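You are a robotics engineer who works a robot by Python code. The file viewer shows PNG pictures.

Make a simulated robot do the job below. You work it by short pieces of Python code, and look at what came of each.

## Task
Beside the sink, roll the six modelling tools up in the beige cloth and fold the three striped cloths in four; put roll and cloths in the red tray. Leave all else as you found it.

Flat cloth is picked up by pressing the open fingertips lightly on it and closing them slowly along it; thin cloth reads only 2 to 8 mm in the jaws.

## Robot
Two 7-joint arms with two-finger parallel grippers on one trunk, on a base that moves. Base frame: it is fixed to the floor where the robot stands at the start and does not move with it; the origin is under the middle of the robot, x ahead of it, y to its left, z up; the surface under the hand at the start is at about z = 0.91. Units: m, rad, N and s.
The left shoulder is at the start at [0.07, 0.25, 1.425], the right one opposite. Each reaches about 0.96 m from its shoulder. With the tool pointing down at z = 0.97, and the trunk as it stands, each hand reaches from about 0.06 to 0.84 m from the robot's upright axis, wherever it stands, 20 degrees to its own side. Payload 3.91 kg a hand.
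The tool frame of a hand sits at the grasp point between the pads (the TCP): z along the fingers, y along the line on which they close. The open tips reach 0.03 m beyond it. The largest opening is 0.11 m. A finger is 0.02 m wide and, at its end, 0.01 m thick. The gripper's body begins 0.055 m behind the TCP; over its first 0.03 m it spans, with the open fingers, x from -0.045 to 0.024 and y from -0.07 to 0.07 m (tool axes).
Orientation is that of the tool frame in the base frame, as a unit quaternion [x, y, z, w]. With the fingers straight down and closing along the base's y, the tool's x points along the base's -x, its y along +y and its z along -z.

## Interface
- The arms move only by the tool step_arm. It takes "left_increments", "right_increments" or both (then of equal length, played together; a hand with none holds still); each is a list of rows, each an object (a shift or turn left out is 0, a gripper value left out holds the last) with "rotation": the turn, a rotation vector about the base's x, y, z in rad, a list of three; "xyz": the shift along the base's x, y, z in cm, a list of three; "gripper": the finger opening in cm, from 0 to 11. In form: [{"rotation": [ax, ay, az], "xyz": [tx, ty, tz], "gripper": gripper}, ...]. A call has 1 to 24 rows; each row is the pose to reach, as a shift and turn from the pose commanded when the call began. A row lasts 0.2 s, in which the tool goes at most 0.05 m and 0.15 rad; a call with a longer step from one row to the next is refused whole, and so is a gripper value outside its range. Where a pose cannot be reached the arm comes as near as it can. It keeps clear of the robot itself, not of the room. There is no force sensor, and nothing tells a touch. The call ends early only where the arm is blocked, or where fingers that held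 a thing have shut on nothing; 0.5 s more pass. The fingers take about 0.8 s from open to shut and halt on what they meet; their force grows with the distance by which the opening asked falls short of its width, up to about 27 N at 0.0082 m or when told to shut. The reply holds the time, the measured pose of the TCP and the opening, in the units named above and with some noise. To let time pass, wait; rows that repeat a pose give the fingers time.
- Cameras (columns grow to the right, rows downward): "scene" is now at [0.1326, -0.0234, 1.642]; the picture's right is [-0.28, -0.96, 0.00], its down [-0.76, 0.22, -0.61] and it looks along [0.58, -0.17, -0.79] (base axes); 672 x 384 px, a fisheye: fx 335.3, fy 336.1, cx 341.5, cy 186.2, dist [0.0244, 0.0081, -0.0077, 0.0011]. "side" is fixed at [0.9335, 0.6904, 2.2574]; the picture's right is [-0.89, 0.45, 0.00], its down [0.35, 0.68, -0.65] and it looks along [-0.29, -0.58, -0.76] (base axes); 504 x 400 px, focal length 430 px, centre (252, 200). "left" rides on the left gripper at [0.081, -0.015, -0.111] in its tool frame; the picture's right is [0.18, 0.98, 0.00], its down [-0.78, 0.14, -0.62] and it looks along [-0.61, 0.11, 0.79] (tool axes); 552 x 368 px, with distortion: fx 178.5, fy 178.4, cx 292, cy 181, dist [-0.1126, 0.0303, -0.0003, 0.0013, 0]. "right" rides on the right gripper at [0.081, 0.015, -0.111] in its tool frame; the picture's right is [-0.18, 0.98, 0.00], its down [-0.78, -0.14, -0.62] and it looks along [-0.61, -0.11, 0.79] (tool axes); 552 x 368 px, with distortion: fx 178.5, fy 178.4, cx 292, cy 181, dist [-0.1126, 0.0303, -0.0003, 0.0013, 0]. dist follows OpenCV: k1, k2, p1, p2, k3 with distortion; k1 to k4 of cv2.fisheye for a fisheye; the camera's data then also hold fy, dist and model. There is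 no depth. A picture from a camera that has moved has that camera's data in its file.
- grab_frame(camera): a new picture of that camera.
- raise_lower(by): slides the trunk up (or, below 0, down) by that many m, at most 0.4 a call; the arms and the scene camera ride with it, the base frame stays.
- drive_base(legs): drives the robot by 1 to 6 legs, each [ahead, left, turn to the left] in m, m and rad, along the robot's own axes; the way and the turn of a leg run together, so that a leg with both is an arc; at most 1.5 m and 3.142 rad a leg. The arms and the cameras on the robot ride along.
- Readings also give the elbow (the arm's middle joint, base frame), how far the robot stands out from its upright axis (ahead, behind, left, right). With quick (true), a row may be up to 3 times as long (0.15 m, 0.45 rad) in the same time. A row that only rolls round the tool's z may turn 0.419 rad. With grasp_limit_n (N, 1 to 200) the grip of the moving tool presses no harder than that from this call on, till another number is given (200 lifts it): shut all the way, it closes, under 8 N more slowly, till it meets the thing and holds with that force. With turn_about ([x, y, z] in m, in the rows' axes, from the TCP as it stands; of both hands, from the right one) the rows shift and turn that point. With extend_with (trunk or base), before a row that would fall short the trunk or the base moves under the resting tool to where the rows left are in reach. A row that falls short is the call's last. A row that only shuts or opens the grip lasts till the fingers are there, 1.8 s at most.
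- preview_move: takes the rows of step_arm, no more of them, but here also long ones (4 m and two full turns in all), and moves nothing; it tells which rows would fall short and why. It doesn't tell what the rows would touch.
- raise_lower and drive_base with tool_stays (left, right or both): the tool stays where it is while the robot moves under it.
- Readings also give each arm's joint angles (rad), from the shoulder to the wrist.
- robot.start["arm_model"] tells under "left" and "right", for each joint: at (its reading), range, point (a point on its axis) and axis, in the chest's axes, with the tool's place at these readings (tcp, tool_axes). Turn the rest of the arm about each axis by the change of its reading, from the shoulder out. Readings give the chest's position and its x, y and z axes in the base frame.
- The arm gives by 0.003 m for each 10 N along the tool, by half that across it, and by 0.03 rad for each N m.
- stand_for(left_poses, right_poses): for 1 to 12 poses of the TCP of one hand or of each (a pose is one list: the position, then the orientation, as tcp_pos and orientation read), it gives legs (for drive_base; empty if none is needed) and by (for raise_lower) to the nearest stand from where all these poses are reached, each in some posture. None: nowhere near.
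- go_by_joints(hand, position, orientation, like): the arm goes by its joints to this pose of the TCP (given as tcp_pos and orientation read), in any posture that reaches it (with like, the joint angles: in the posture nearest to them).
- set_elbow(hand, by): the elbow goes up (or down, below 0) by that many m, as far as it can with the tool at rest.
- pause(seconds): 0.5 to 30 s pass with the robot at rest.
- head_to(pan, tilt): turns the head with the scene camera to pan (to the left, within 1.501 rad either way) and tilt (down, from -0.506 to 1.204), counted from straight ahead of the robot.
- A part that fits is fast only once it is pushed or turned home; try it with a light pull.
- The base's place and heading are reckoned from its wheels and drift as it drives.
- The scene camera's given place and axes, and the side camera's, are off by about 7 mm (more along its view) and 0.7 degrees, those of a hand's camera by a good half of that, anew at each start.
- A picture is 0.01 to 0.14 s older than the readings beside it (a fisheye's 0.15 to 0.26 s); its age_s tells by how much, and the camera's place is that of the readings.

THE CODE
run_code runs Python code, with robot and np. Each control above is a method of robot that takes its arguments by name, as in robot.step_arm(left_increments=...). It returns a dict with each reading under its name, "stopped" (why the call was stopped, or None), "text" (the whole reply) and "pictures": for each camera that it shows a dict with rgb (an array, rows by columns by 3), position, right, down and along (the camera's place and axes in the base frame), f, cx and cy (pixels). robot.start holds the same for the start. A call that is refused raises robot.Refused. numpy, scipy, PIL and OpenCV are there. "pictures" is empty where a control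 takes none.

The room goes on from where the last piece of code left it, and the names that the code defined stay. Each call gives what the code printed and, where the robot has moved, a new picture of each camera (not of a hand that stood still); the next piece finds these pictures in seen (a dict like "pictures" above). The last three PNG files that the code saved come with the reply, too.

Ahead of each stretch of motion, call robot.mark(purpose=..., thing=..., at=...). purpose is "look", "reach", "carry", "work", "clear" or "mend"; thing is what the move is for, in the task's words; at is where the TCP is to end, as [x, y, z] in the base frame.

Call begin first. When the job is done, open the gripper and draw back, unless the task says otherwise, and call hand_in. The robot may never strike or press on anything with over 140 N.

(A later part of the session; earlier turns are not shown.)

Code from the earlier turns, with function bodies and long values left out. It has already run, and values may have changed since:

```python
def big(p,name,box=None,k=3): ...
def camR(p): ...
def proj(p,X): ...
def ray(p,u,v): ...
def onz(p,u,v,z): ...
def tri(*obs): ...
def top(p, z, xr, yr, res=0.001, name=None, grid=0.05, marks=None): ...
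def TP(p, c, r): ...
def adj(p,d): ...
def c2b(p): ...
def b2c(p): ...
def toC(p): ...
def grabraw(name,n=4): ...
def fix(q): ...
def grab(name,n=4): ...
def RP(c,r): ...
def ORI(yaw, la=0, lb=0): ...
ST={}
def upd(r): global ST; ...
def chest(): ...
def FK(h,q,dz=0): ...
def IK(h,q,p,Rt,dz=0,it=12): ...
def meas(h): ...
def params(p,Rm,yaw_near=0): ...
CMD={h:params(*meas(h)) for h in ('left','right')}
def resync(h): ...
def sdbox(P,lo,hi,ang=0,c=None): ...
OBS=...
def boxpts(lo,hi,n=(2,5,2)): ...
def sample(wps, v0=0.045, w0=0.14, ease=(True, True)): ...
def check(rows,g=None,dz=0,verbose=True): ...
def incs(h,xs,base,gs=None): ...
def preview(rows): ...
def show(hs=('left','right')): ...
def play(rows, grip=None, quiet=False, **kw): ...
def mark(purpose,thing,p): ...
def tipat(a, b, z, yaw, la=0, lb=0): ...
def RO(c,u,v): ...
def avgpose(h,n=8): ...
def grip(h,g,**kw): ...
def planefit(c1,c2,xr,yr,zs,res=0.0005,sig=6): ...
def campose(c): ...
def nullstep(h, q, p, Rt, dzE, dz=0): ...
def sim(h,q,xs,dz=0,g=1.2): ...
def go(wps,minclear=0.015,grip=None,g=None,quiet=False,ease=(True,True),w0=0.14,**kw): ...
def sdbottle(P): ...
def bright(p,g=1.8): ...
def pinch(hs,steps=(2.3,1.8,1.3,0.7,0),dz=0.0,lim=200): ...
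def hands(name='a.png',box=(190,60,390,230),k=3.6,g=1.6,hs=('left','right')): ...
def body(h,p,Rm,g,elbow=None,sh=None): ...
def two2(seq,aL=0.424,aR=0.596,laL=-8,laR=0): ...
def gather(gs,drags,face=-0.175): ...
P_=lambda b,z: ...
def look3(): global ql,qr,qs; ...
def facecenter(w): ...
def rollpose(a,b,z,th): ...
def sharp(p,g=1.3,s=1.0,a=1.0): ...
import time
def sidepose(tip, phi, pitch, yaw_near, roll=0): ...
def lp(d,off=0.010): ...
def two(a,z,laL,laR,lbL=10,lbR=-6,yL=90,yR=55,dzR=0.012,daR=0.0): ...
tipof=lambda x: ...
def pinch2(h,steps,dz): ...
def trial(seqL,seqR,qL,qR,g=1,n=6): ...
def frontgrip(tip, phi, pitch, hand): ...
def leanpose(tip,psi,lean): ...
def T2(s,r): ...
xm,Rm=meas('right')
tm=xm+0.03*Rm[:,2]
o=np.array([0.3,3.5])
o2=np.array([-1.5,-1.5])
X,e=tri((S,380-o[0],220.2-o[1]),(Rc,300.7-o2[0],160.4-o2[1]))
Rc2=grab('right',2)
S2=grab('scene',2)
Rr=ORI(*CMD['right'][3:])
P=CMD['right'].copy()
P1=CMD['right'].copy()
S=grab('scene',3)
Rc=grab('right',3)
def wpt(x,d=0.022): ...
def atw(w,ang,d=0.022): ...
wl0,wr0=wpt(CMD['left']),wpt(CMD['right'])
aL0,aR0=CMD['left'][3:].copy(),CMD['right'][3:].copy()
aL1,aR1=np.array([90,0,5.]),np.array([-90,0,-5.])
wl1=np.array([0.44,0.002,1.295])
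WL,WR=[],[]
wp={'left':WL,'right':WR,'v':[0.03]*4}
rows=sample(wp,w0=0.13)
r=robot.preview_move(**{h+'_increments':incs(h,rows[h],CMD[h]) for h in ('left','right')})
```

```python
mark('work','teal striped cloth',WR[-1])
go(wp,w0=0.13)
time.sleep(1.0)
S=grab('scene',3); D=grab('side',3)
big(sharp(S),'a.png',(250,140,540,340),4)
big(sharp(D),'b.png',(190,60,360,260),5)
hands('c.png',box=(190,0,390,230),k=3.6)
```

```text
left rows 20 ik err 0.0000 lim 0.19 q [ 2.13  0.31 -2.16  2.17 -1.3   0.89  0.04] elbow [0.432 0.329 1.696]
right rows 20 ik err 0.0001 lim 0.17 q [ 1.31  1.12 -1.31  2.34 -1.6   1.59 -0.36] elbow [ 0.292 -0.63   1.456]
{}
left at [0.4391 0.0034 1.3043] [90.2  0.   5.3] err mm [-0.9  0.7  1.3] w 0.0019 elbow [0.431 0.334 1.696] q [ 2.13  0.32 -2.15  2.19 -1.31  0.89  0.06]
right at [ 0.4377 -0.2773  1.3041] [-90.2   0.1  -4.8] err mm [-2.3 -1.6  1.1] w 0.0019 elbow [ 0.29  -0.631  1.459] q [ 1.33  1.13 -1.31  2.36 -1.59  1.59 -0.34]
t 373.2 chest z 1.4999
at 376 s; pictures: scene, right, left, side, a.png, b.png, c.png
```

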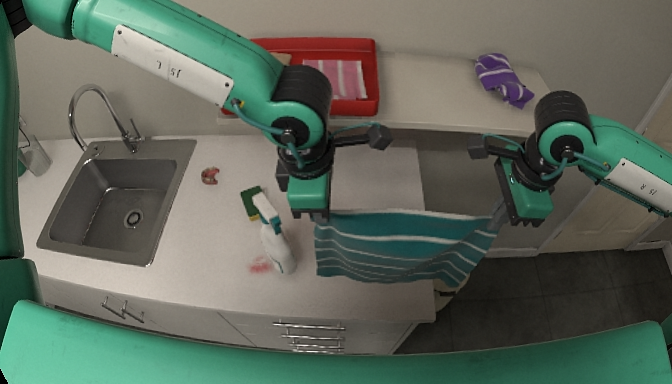

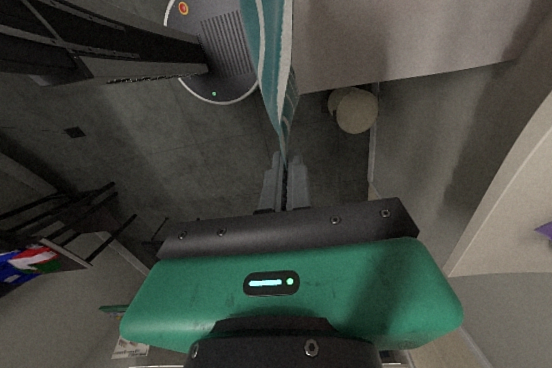

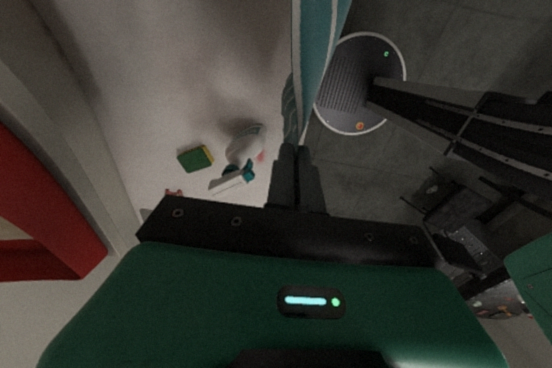

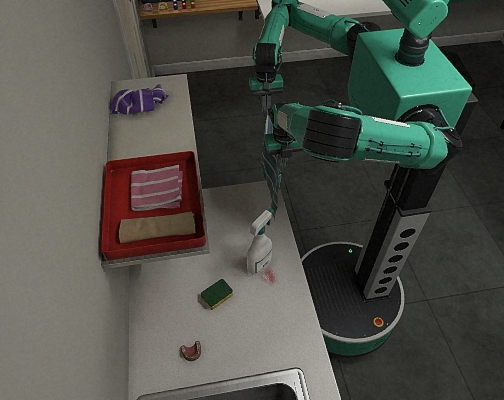

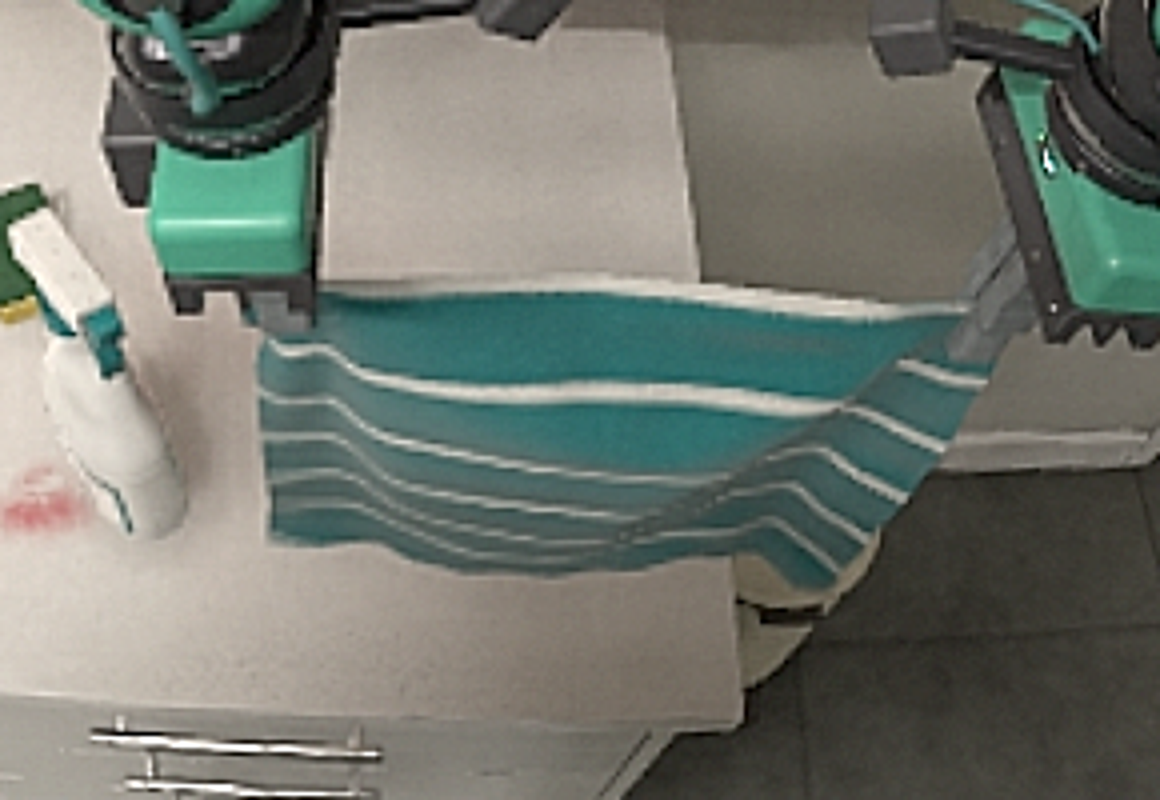

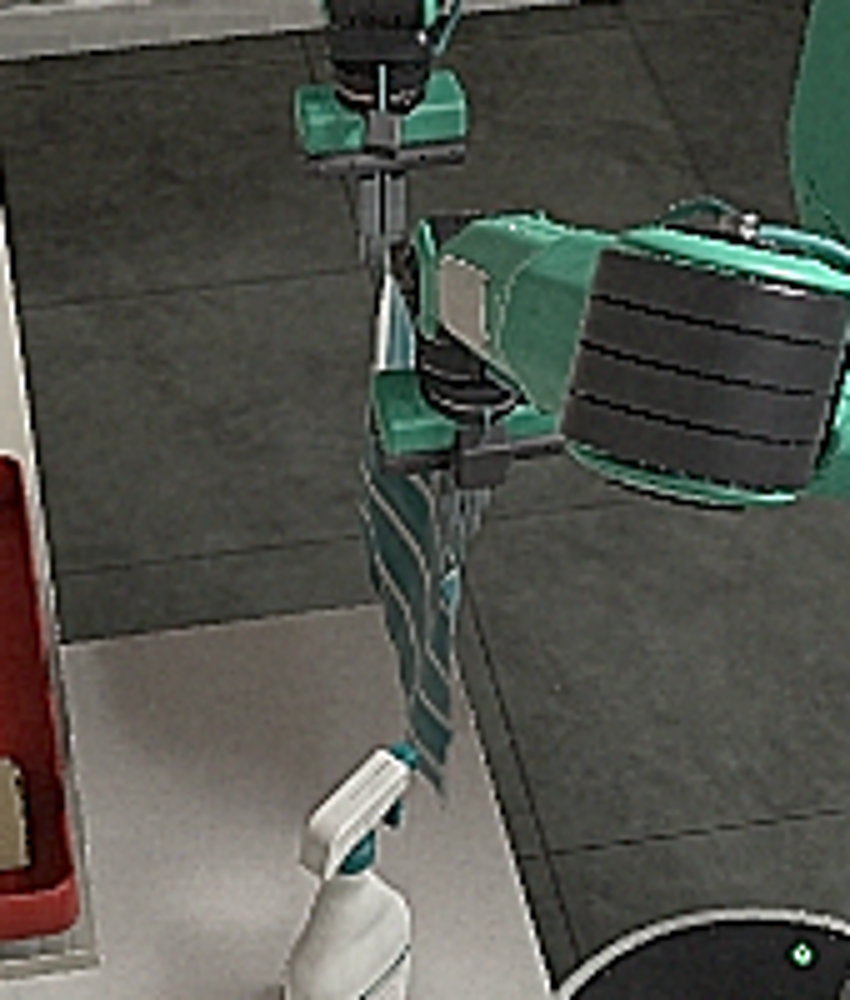

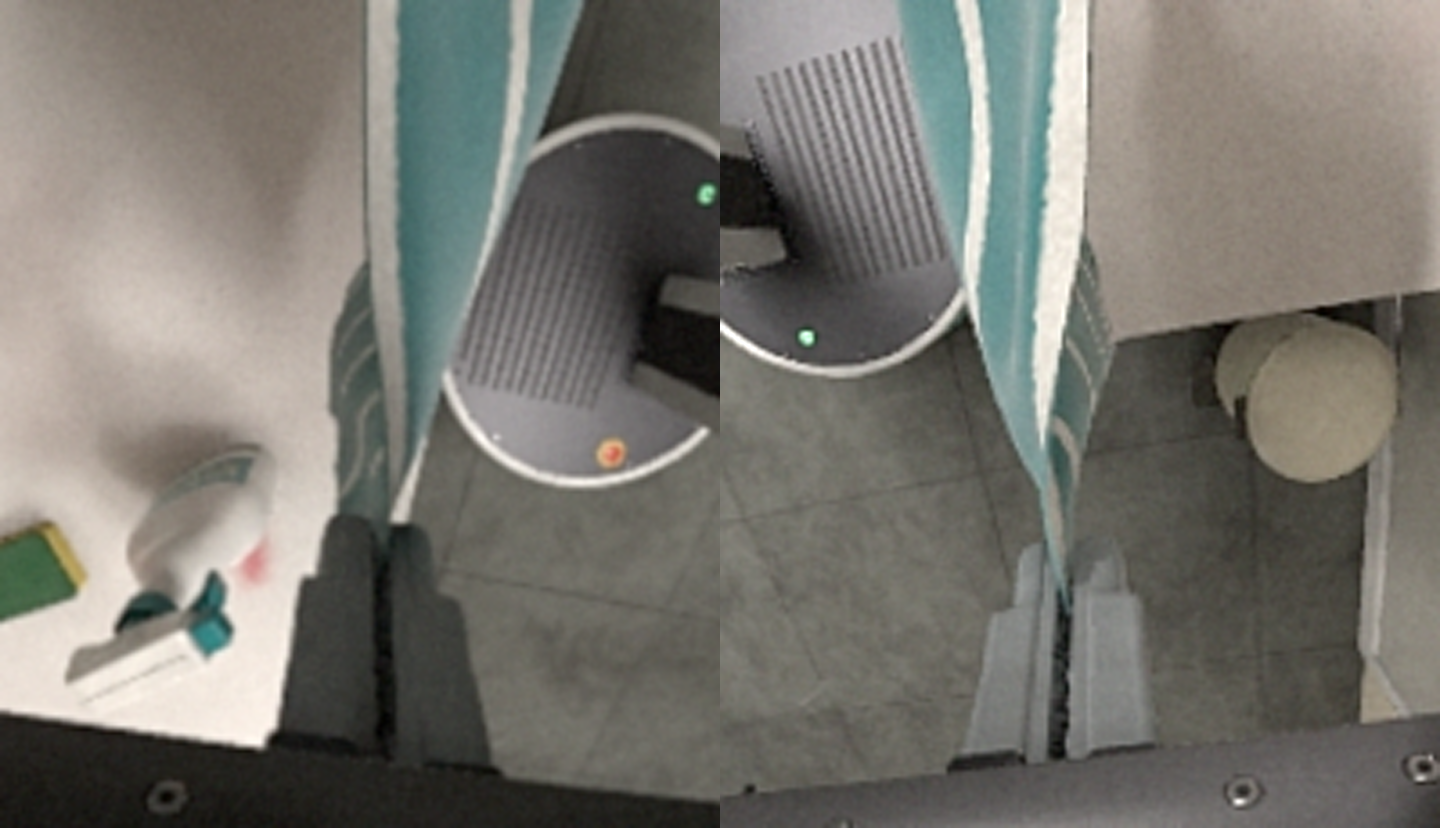

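```python
X,e=tri((S,318,275.7-3.5),(D,278.6,219.4)); print(X,e)
for z in (0.98,0.99,1.0): print(z,onz(S,318,272.2,z).round(3),onz(S,458.7-0.5,284,z).round(3))
bL,bR=0.012,-0.273
def pair(a,z,laL,laR,lbL=0,lbR=0,daR=0.002,dzR=0.0):
    return tipat(a,bL,z,90,laL,lbL),tipat(a+daR,bR,z+dzR,-90,laR,lbR)
seq=[pair(0.39,1.25,4,4),pair(0.345,1.20,10,10),pair(0.345,1.155,12,14),pair(0.42,1.12,3,4,-3),pair(0.51,1.078,-8,-5,-5),pair(0.59,1.035,-16,-12,-5)]
wp={'left':[s[0] for s in seq],'right':[s[1] for s in seq],'v':[0.025,0.025,0.02,0.025,0.025,0.025]}
rows=sample(wp); check(rows); r=robot.preview_move(**{h+'_increments':incs(h,rows[h],CMD[h]) for h in ('left','right')}); print(r['text'])
```

```text
[0.4435 0.0246 1.0315] [0.0065, 0.0065]
0.98 [0.471 0.025 0.98 ] [ 0.444 -0.312  0.98 ]
0.99 [0.467 0.024 0.99 ] [ 0.44  -0.308  0.99 ]
1.0 [0.462 0.023 1.   ] [ 0.436 -0.305  1.   ]
left rows 19 ik err 0.0000 lim 0.14 q [ 1.66  0.07 -2.42  1.67 -1.92  0.84  0.23] elbow [0.499 0.237 1.523]
right rows 19 ik err 0.0002 lim 0.04 q [ 1.04  0.85 -1.54  1.81 -2.2   1.19 -0.49] elbow [ 0.346 -0.565  1.358]
{('left', 'bottle'): (0.036, 'body', 18), 'arms': (0.047, 'cam', 'cam', 14)}
every row is in reach
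at 376 s; pictures: scene, side
```

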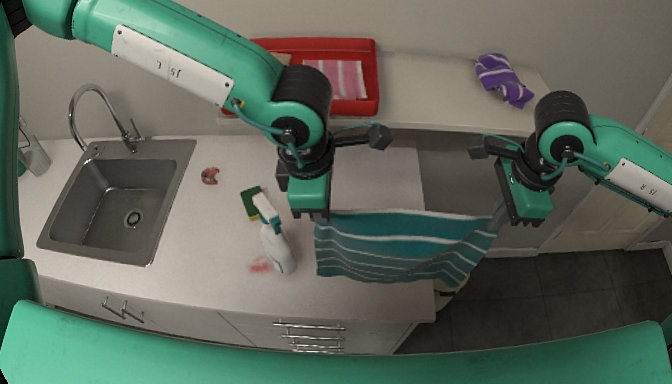

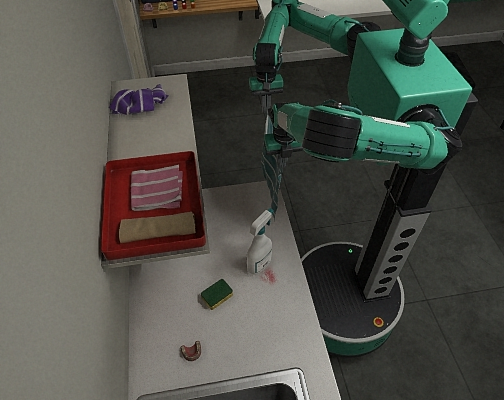

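```python
def ona(p,u,v,a):
    d=ray(p,u,v); return p['position']+d*(a-p['position'][0])/d[0]
for h in ('left','right'):
    t=tipof(CMD[h]); print(h,t.round(3),proj(S,t),proj(D,t))
for v in (225,237,249,258.5,266,275.7): print(v,ona(S,316,v-3.5,0.44).round(3))
for (u,v) in [(496,235.5),(486,252.5),(476.5,265),(467,275.5),(460,284),(457,287.5)]: print(u,v,ona(S,u-0.5,v-3.5,0.438).round(3))
big(sharp(D),'b.png',(255,150,305,230),12)
big(sharp(S),'a.png',(300,200,360,290),11)
```

```text
left [0.44  0.    1.273] [[323.01033902 217.7576802 ]] [[280.10180082 166.24530347]]
right [ 0.44  -0.273  1.273] [[488.87518629 221.10202134]] [[263.64630347 112.31219197]]
225 [0.44  0.012 1.261]
237 [0.44  0.014 1.222]
249 [0.44  0.016 1.178]
258.5 [0.44  0.019 1.138]
266 [0.44  0.021 1.103]
275.7 [0.44  0.023 1.053]
496 235.5 [ 0.438 -0.299  1.24 ]
486 252.5 [ 0.438 -0.304  1.176]
476.5 265 [ 0.438 -0.305  1.12 ]
467 275.5 [ 0.438 -0.303  1.067]
460 284 [ 0.438 -0.302  1.017]
457 287.5 [ 0.438 -0.302  0.995]
at 376 s; pictures: b.png, a.png
```

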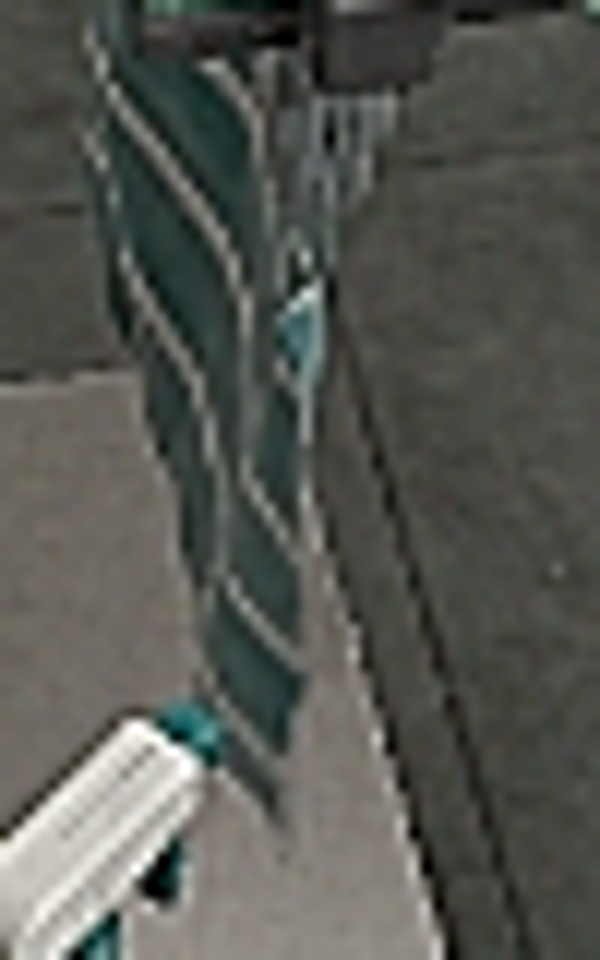

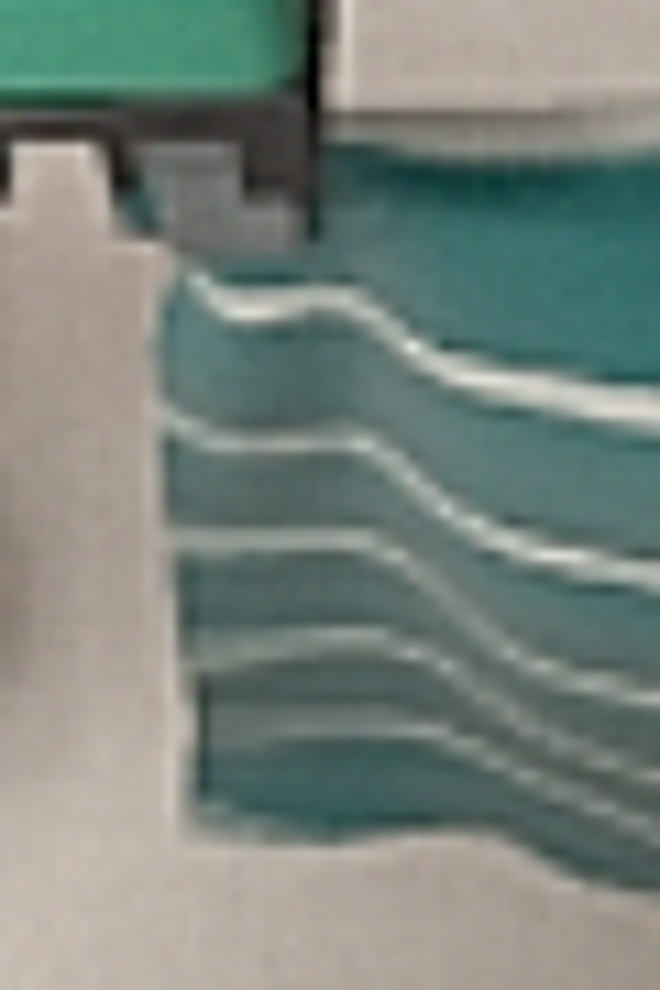

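```python
Rc=grab('right',3)
top(S,0.917,(0.33,0.70),(-0.36,0.10),0.0005,'a.png')
top(Rc,0.917,(0.33,0.70),(-0.36,0.10),0.0005,'b.png')
```

```text
at 376 s; pictures: a.png, b.png
```

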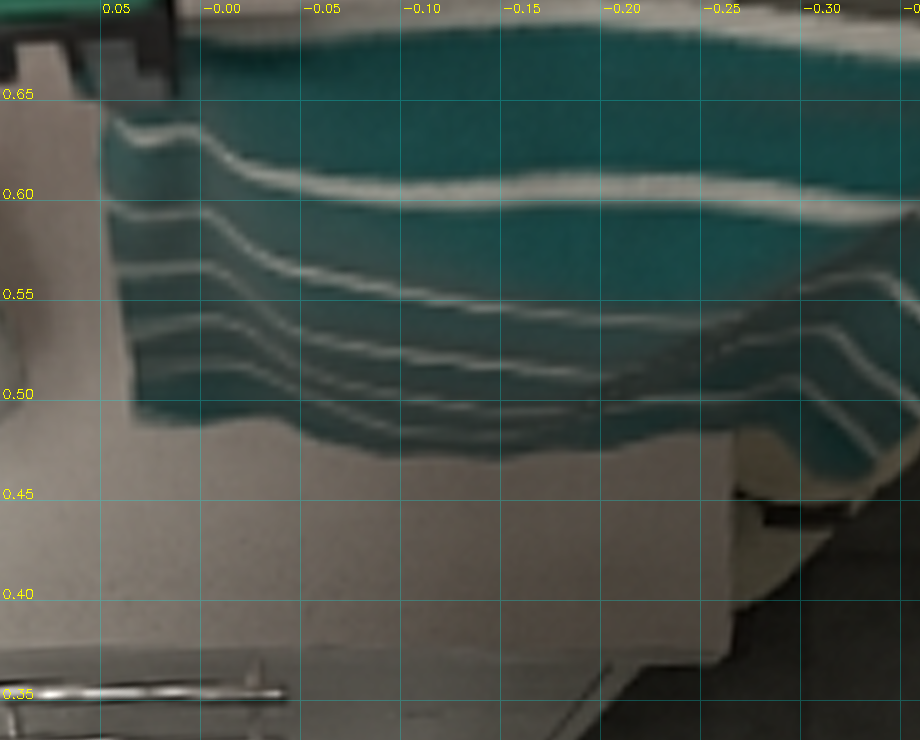

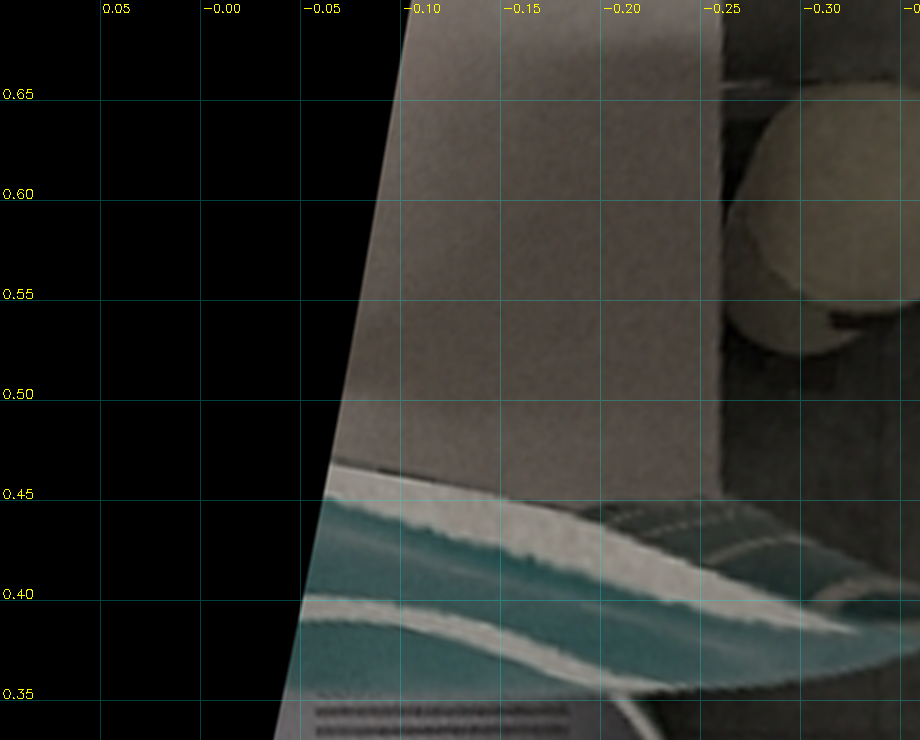

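```python
bL,bR=0.016,-0.269
seq=[pair(0.39,1.25,4,4),pair(0.345,1.20,10,10),pair(0.345,1.155,12,14),pair(0.42,1.12,3,4,-3),pair(0.51,1.078,-8,-5,-5),pair(0.585,1.037,-16,-12,-5)]
wp={'left':[s[0] for s in seq],'right':[s[1] for s in seq],'v':[0.025,0.025,0.02,0.025,0.025,0.025]}
mark('work','teal striped cloth',seq[-1][1])
go(wp)
S=grab('scene',3); D=grab('side',3); Lc=grab('left',3); Rc=grab('right',3)
top(S,0.917,(0.33,0.70),(-0.36,0.10),0.0005,'a.png')
top(Lc,0.917,(0.33,0.70),(-0.36,0.10),0.0005,'b.png')
top(Rc,0.917,(0.33,0.70),(-0.36,0.10),0.0005,'c.png')
```

```text
left rows 19 ik err 0.0002 lim 0.14 q [ 1.67  0.08 -2.42  1.69 -1.94  0.84  0.25] elbow [0.499 0.242 1.525]
right rows 19 ik err 0.0002 lim 0.04 q [ 1.04  0.85 -1.55  1.82 -2.21  1.2  -0.47] elbow [ 0.346 -0.565  1.358]
{('left', 'bottle'): (0.031, 'body', 13), 'arms': (0.047, 'cam', 'cam', 14)}
left at [0.5767 0.0142 1.0665] [ 90.2 -15.8  -5.2] err mm [-0.1  0.7  0.8] w 0.0019 elbow [0.492 0.298 1.469] q [ 1.52  0.23 -2.2   1.71 -2.06  1.06  0.15]
right at [ 0.5782 -0.27    1.0673] [-90.  -11.8   0.2] err mm [-2.5 -1.   1. ] w 0.0019 elbow [ 0.343 -0.568  1.359] q [ 1.03  0.86 -1.54  1.85 -2.22  1.22 -0.46]
t 380.6 chest z 1.4994
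at 381 s; pictures: scene, right, left, side, a.png, b.png, c.png
```

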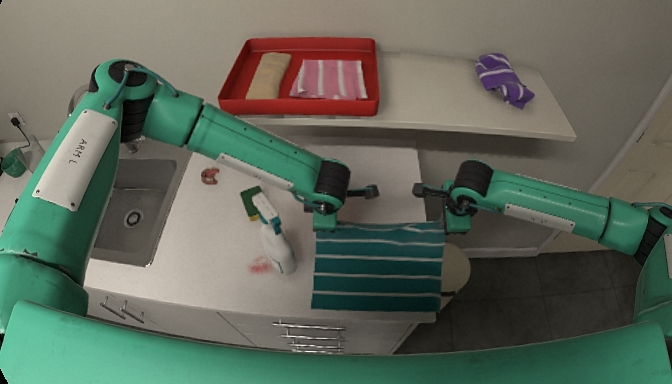

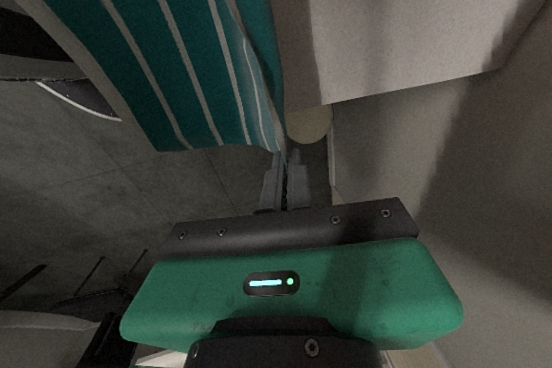

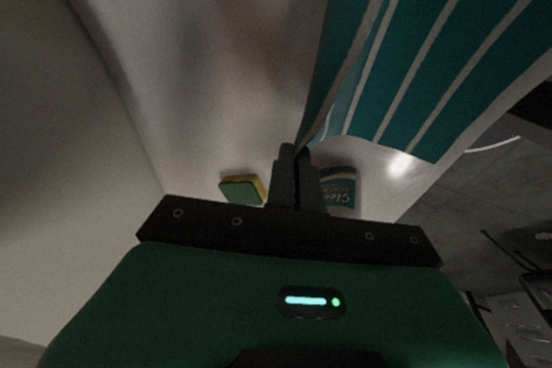

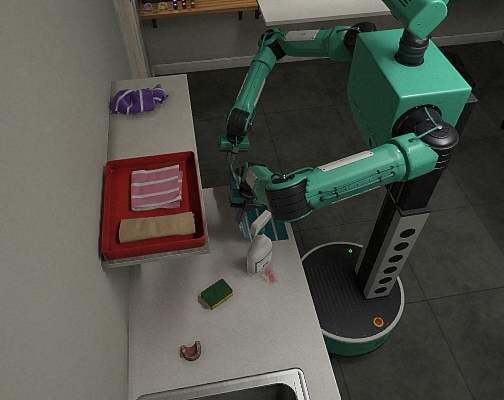

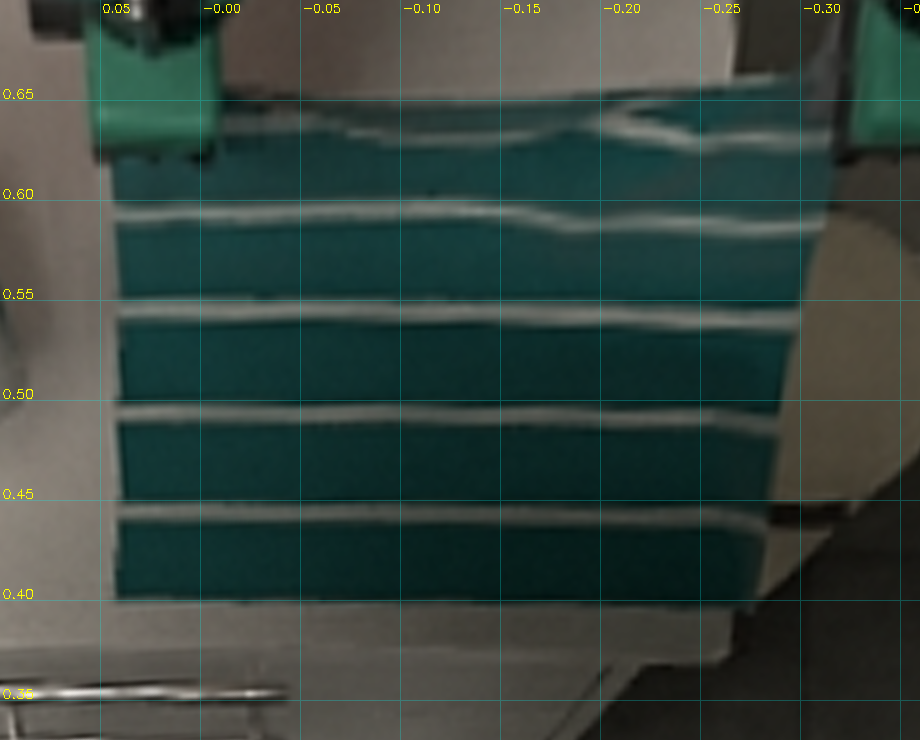

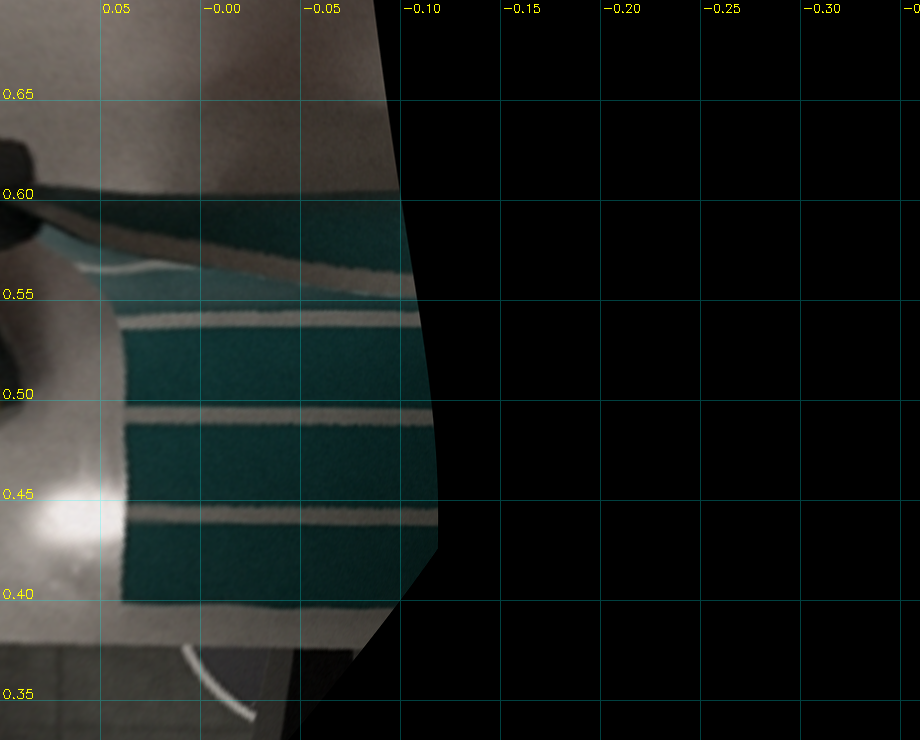

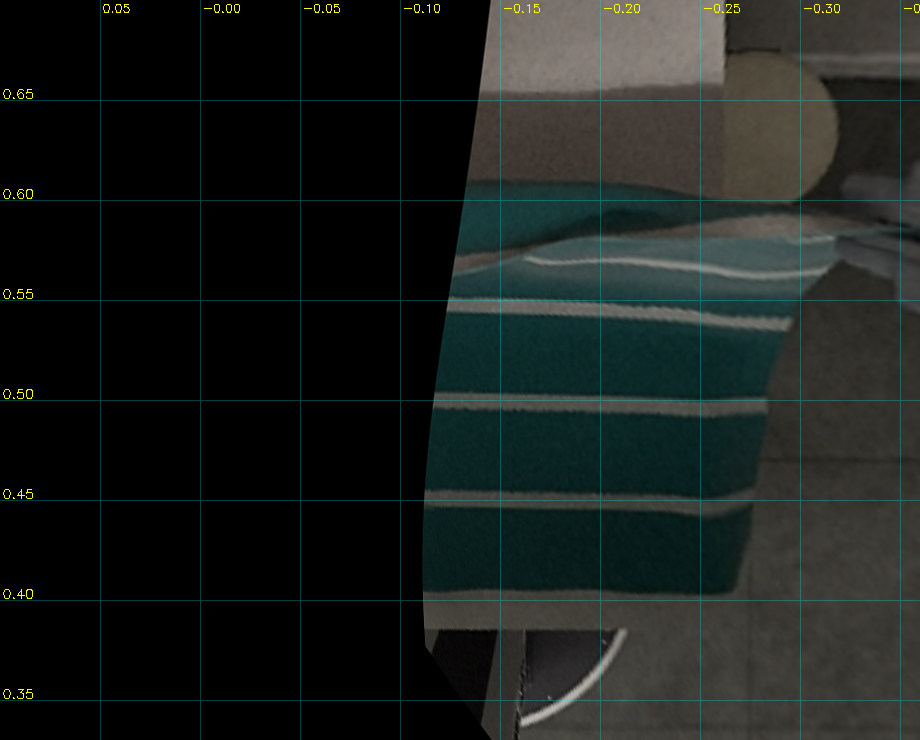

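```python
bL,bR=0.016,-0.269
seq=[pair(0.572,1.026,-17,-14,-5,daR=0.003),pair(0.53,1.018,-20,-17,-5,daR=0.004),pair(0.485,0.995,-22,-20,-4,daR=0.005),pair(0.45,0.965,-24,-23,-3,daR=0.005),pair(0.424,0.935,-26,-26,-2,daR=0.005)]
wp={'left':[s[0] for s in seq],'right':[s[1] for s in seq],'v':[0.02]*5}
rows=sample(wp); check(rows); r=robot.preview_move(**{h+'_increments':incs(h,rows[h],CMD[h]) for h in ('left','right')}); print(r['text'])
if 'every row' in r['text']:
    mark('work','teal striped cloth',seq[-1][1])
    go(wp)
    S=grab('scene',3); D=grab('side',3); Lc=grab('left',3); Rc=grab('right',3)
    top(S,0.917,(0.33,0.62),(-0.36,0.10),0.0005,'a.png')
    hands('c.png',box=(170,20,410,220),k=3.2,g=1.9)
```

```text
left rows 12 ik err 0.0002 lim 0.18 q [ 1.21  0.17 -2.35  1.9  -2.68  1.28  0.7 ] elbow [0.467 0.276 1.348]
right rows 12 ik err 0.0339 lim 0.00 q [ 1.19  0.8  -2.32  2.05 -2.86  1.04  0.39] elbow [ 0.369 -0.554  1.379]
{('left', 'bottle'): (0.031, 'body', 6), 'arms': (0.048, 'cam', 'cam', 3)}
right hand would fall short: row 10, 11, 12 (row 10: joint 5 at its end (1 is at the shoulder); short by 0.008 m and 0.017 rad; another posture of the arm reaches the last pose; with extend_with the robot looks for a place from which the rows are in reach)
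at 381 s; pictures: scene, side
```

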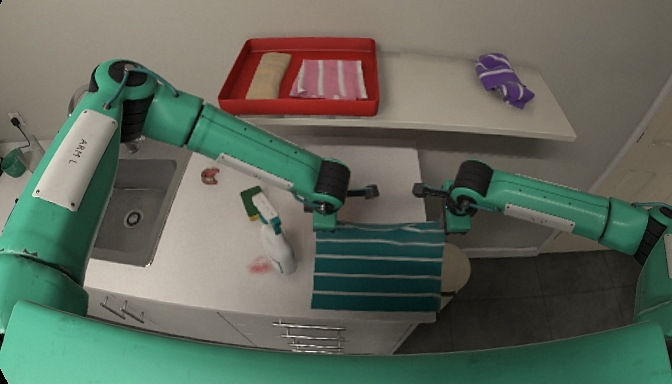

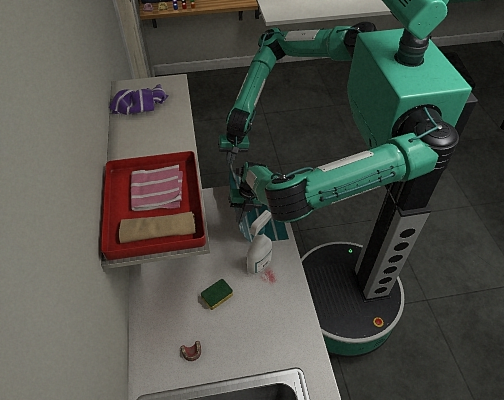

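```python
for laR,lbR in [(-18,0),(-20,-4),(-20,4),(-15,0)]:
    seq=[pair(0.572,1.026,-17,-13,-5,daR=0.003),pair(0.53,1.018,-20,-14,-5,lbR*0.3,daR=0.004),pair(0.485,0.995,-22,(laR-14)/2,-4,lbR*0.6,daR=0.005),pair(0.45,0.965,-24,laR+1,-3,lbR*0.8,daR=0.005),pair(0.424,0.935,-26,laR,-2,lbR,daR=0.005)]
    wp={'left':[s[0] for s in seq],'right':[s[1] for s in seq],'v':[0.02]*5}
    rows=sample(wp); print(laR,lbR); check(rows); r=robot.preview_move(**{h+'_increments':incs(h,rows[h],CMD[h]) for h in ('left','right')}); print(r['text'][:150])
```

```text
-18 0
left rows 12 ik err 0.0002 lim 0.18 q [ 1.21  0.17 -2.35  1.9  -2.68  1.28  0.7 ] elbow [0.467 0.276 1.348]
right rows 12 ik err 0.0002 lim 0.07 q [ 0.73  0.93 -1.7   2.04 -2.79  1.1  -0.08] elbow [ 0.273 -0.589  1.309]
{('left', 'bottle'): (0.031, 'body', 6), 'arms': (0.048, 'cam', 'cam', 1)}
every row is in reach
-20 -4
left rows 12 ik err 0.0002 lim 0.18 q [ 1.21  0.17 -2.35  1.9  -2.68  1.28  0.7 ] elbow [0.467 0.276 1.348]
right rows 12 ik err 0.0002 lim 0.03 q [ 0.65  0.97 -1.63  2.04 -2.84  1.01 -0.1 ] elbow [ 0.251 -0.599  1.307]
{('left', 'bottle'): (0.031, 'body', 6), 'arms': (0.048, 'cam', 'cam', 0)}
every row is in reach
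-20 4
left rows 12 ik err 0.0002 lim 0.18 q [ 1.21  0.17 -2.35  1.9  -2.68  1.28  0.7 ] elbow [0.467 0.276 1.348]
right rows 12 ik err 0.0002 lim 0.02 q [ 0.84  0.88 -1.86  2.04 -2.84  1.18  0.04] elbow [ 0.302 -0.576  1.317]
{('left', 'bottle'): (0.031, 'body', 6), 'arms': (0.045, 'cam', 'cam', 7)}
every row is in reach
-15 0
left rows 12 ik err 0.0002 lim 0.18 q [ 1.21  0.17 -2.35  1.9  -2.68  1.28  0.7 ] elbow [0.467 0.276 1.348]
right rows 12 ik err 0.0002 lim 0.16 q [ 0.74  0.93 -1.68  2.02 -2.7   1.11 -0.13] elbow [ 0.276 -0.588  1.31 ]
{('left', 'bottle'): (0.031, 'body', 6), 'arms': (0.048, 'cam', 'cam', 1)}
every row is in reach
at 381 s; pictures: scene, side
```

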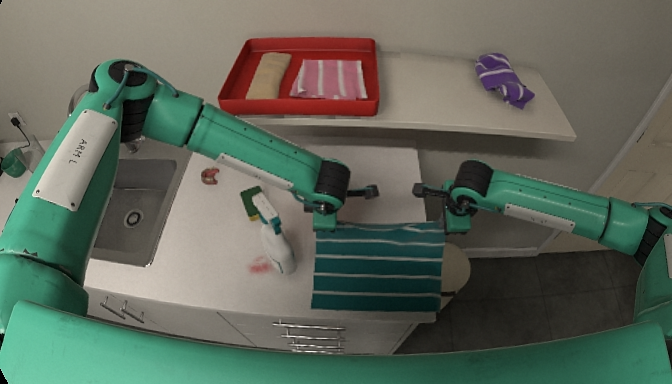

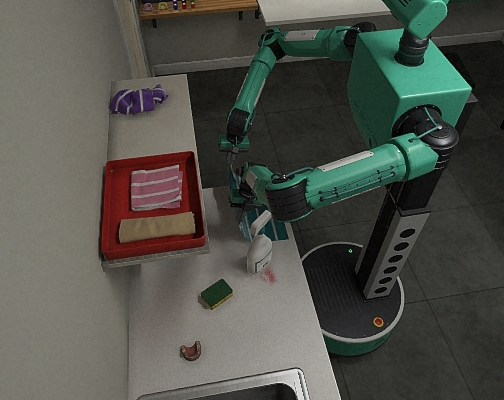

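```python
laR,lbR=-17,0
seq=[pair(0.572,1.026,-17,-13,-5,daR=0.003),pair(0.53,1.018,-20,-14,-5,lbR*0.3,daR=0.004),pair(0.485,0.995,-22,(laR-14)/2,-4,lbR*0.6,daR=0.005),pair(0.45,0.965,-24,laR+1,-3,lbR*0.8,daR=0.005),pair(0.424,0.935,-26,laR,-2,lbR,daR=0.005)]
wp={'left':[s[0] for s in seq],'right':[s[1] for s in seq],'v':[0.02]*5}
mark('work','teal striped cloth',seq[-1][1])
go(wp)
S=grab('scene',3); D=grab('side',3); Lc=grab('left',3); Rc=grab('right',3)
top(S,0.917,(0.33,0.62),(-0.36,0.10),0.0005,'a.png')
hands('c.png',box=(170,20,410,220),k=3.2,g=1.9)
```

```text
left rows 12 ik err 0.0002 lim 0.18 q [ 1.21  0.17 -2.35  1.9  -2.68  1.28  0.7 ] elbow [0.467 0.276 1.348]
right rows 12 ik err 0.0002 lim 0.10 q [ 0.73  0.93 -1.69  2.03 -2.76  1.1  -0.1 ] elbow [ 0.274 -0.589  1.309]
{('left', 'bottle'): (0.031, 'body', 6), 'arms': (0.048, 'cam', 'cam', 1)}
left at [0.4113 0.0156 0.9626] [ 90.  -25.5  -2. ] err mm [0.5 0.6 0.7] w 0.0019 elbow [0.467 0.277 1.35 ] q [ 1.22  0.17 -2.35  1.91 -2.68  1.28  0.7 ]
right at [ 0.4175 -0.2704  0.9645] [-90.1 -16.7  -0.1] err mm [-2.7 -1.4  0.8] w 0.0019 elbow [ 0.268 -0.591  1.309] q [ 0.72  0.94 -1.68  2.05 -2.77  1.11 -0.1 ]
t 383.6 chest z 1.4995
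at 384 s; pictures: scene, right, left, side, a.png, c.png
```

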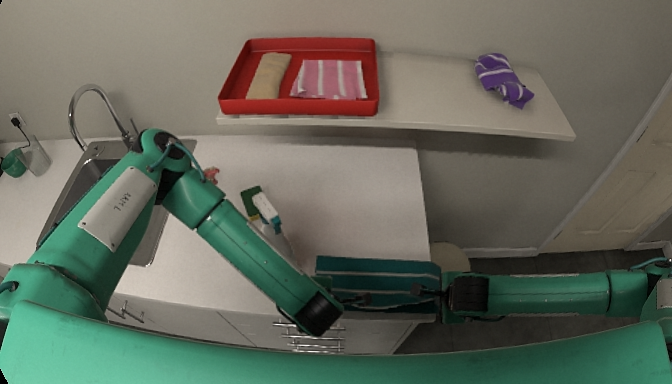

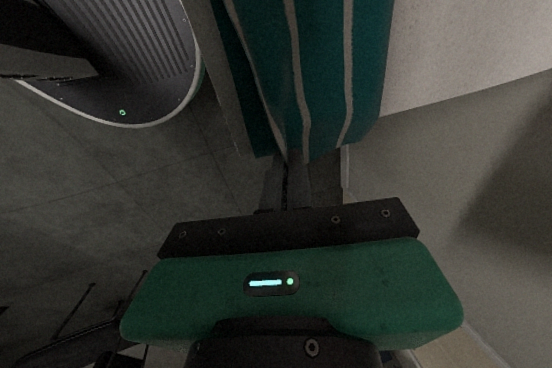

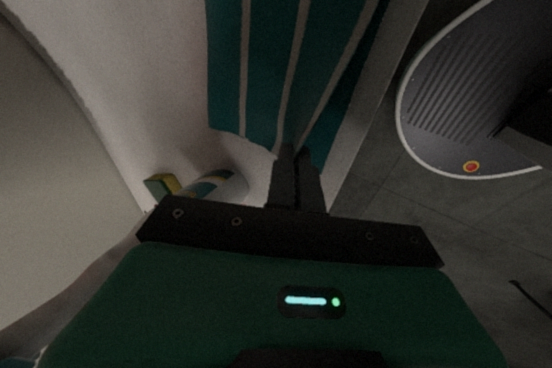

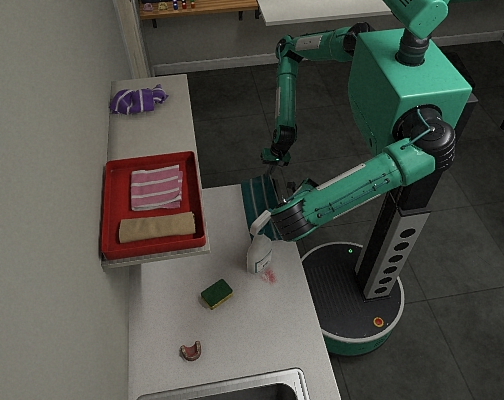

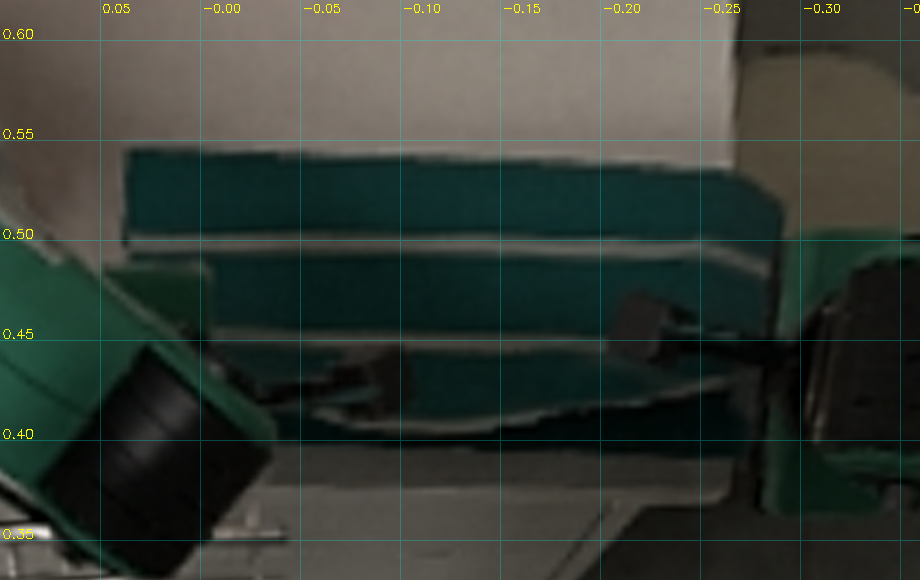

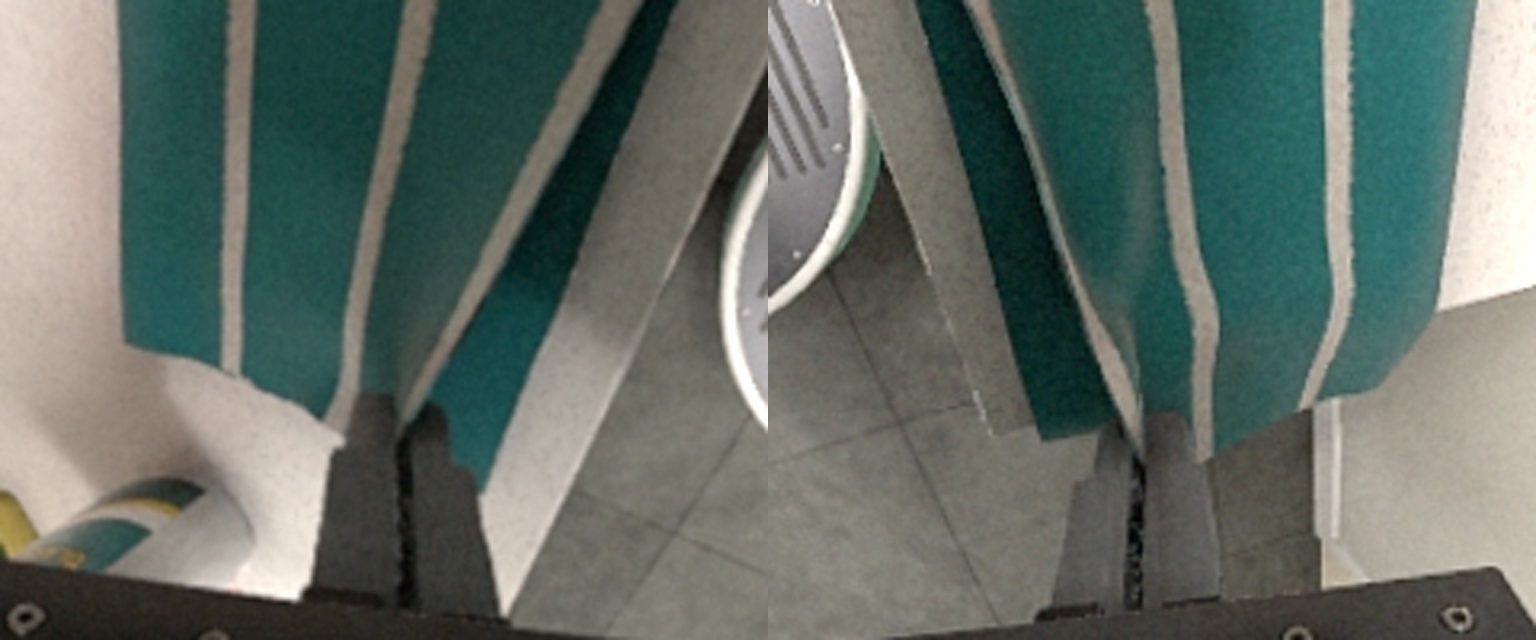

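```python
qR=np.array(ST['right_joint angles'])
def scoop(tip,lean,phi=90):
    # fingers toward azimuth phi, 'lean' from the vertical, jaws closing in that vertical plane, camera toward +a
    z=np.array([np.cos(np.radians(phi))*np.sin(np.radians(lean)),np.sin(np.radians(phi))*np.sin(np.radians(lean)),-np.cos(np.radians(lean))])
    x=np.array([np.sin(np.radians(phi)),-np.cos(np.radians(phi)),0]); R=np.c_[x,np.cross(z,x),z]
    return params(np.array(tip)-0.03*z,R,-170)
for lean in (50,65,80):
    P=scoop((0.42,-0.33,0.93),lean)
    W=[tipat(0.425,-0.28,0.985,-95,-14,-3),tipat(0.42,-0.32,0.99,-135,-6,-lean/2),P,scoop((0.42,-0.275,0.91),lean)]
    rows=sample({'right':W}); print(lean,P.round(3)); check(rows); r=robot.preview_move(right_increments=incs('right',rows['right'],CMD['right'])); print(r['text'][:200])
print({k:v for k,v in OBS.items()}.keys())
```

```text
50 [   0.42    -0.353    0.949 -180.      -0.     -50.   ]
right rows 17 ik err 0.0000 lim 0.17 q [ 0.51  1.04 -1.42  1.57 -0.86  0.61 -0.33] elbow [ 0.215 -0.614  1.309]
{}
every row is in reach
65 [   0.42    -0.357    0.943 -180.      -0.     -65.   ]
right rows 18 ik err 0.0000 lim 0.17 q [ 0.44  0.97 -1.37  1.37 -0.47  0.85 -0.73] elbow [ 0.21  -0.599  1.282]
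{}
every row is in reach
80 [   0.42    -0.36     0.935 -180.      -0.     -80.   ]
right rows 19 ik err 0.0001 lim 0.17 q [ 0.41  0.86 -1.37  1.14 -0.24  1.16 -0.93] elbow [ 0.217 -0.57   1.248]
{}
every row is in reach
dict_keys(['shelf', 'tray', 'bottle', 'wall', 'sponge', 'denture', 'counter'])
at 384 s; pictures: scene, side
```

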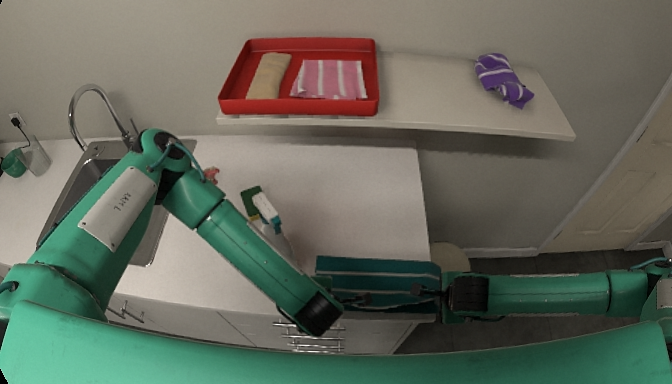

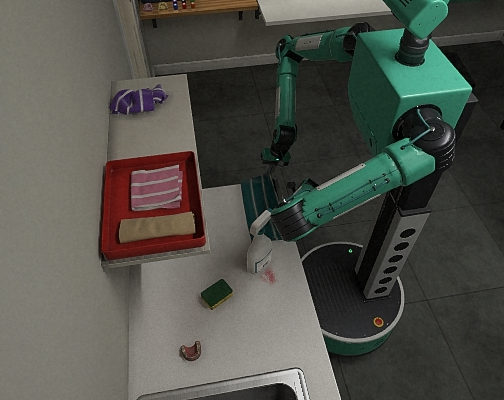

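```python
L1=tipat(0.421,0.016,0.937,90,-26,-2); R1=tipat(0.426,-0.269,0.937,-90,-17,0)
L2=tipat(0.405,0.012,0.99,90,-22,-2); R2=tipat(0.42,-0.28,0.99,-95,-14,-3)
mark('clear','teal striped cloth',R2)
rows={'left':np.array([CMD['left']+(L1-CMD['left'])*f for f in (0.34,0.67,1)]),'right':np.array([CMD['right']+(R1-CMD['right'])*f for f in (0.34,0.67,1)]),'k':np.arange(3)}
r2=None
c0={h:CMD[h].copy() for h in CMD}
CMD['left'],CMD['right']=L1,R1
rb=sample({'left':[L2],'right':[R2],'v':[0.02]})
CMD.update(c0)
rows={h:np.vstack([rows[h],rb[h]]) for h in ('left','right')}; rows['k']=np.arange(len(rows['left']))
check(rows,g=4.5)
play(rows,grip={'left':{0:4.5},'right':{0:4.5}})
S=grab('scene',3); D=grab('side',3); Lc=grab('left',3); Rc=grab('right',3)
top(S,0.917,(0.33,0.62),(-0.36,0.10),0.0005,'a.png')
hands('c.png',box=(170,20,410,220),k=3.2,g=1.9)
```

```text
left rows 7 ik err 0.0002 lim 0.18 q [ 1.3   0.19 -2.29  2.05 -2.55  1.32  0.67] elbow [0.477 0.283 1.383]
right rows 7 ik err 0.0002 lim 0.10 q [ 0.76  1.05 -1.61  2.16 -2.6   1.11 -0.11] elbow [ 0.253 -0.616  1.341]
{}
left at [0.3935 0.0125 1.0189] [ 89.8 -21.8  -1.9] err mm [-0.3  1.5  1.1] w 0.0454 elbow [0.479 0.283 1.386] q [ 1.31  0.19 -2.3   2.06 -2.55  1.32  0.69]
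right at [ 0.4097 -0.2829  1.0205] [-95.3 -13.8  -3.1] err mm [-3.1 -1.4  1.4] w 0.0449 elbow [ 0.252 -0.618  1.345] q [ 0.77  1.06 -1.62  2.18 -2.61  1.12 -0.09]
t 385.4 chest z 1.5
at 385 s; pictures: scene, right, left, side, a.png, c.png
```

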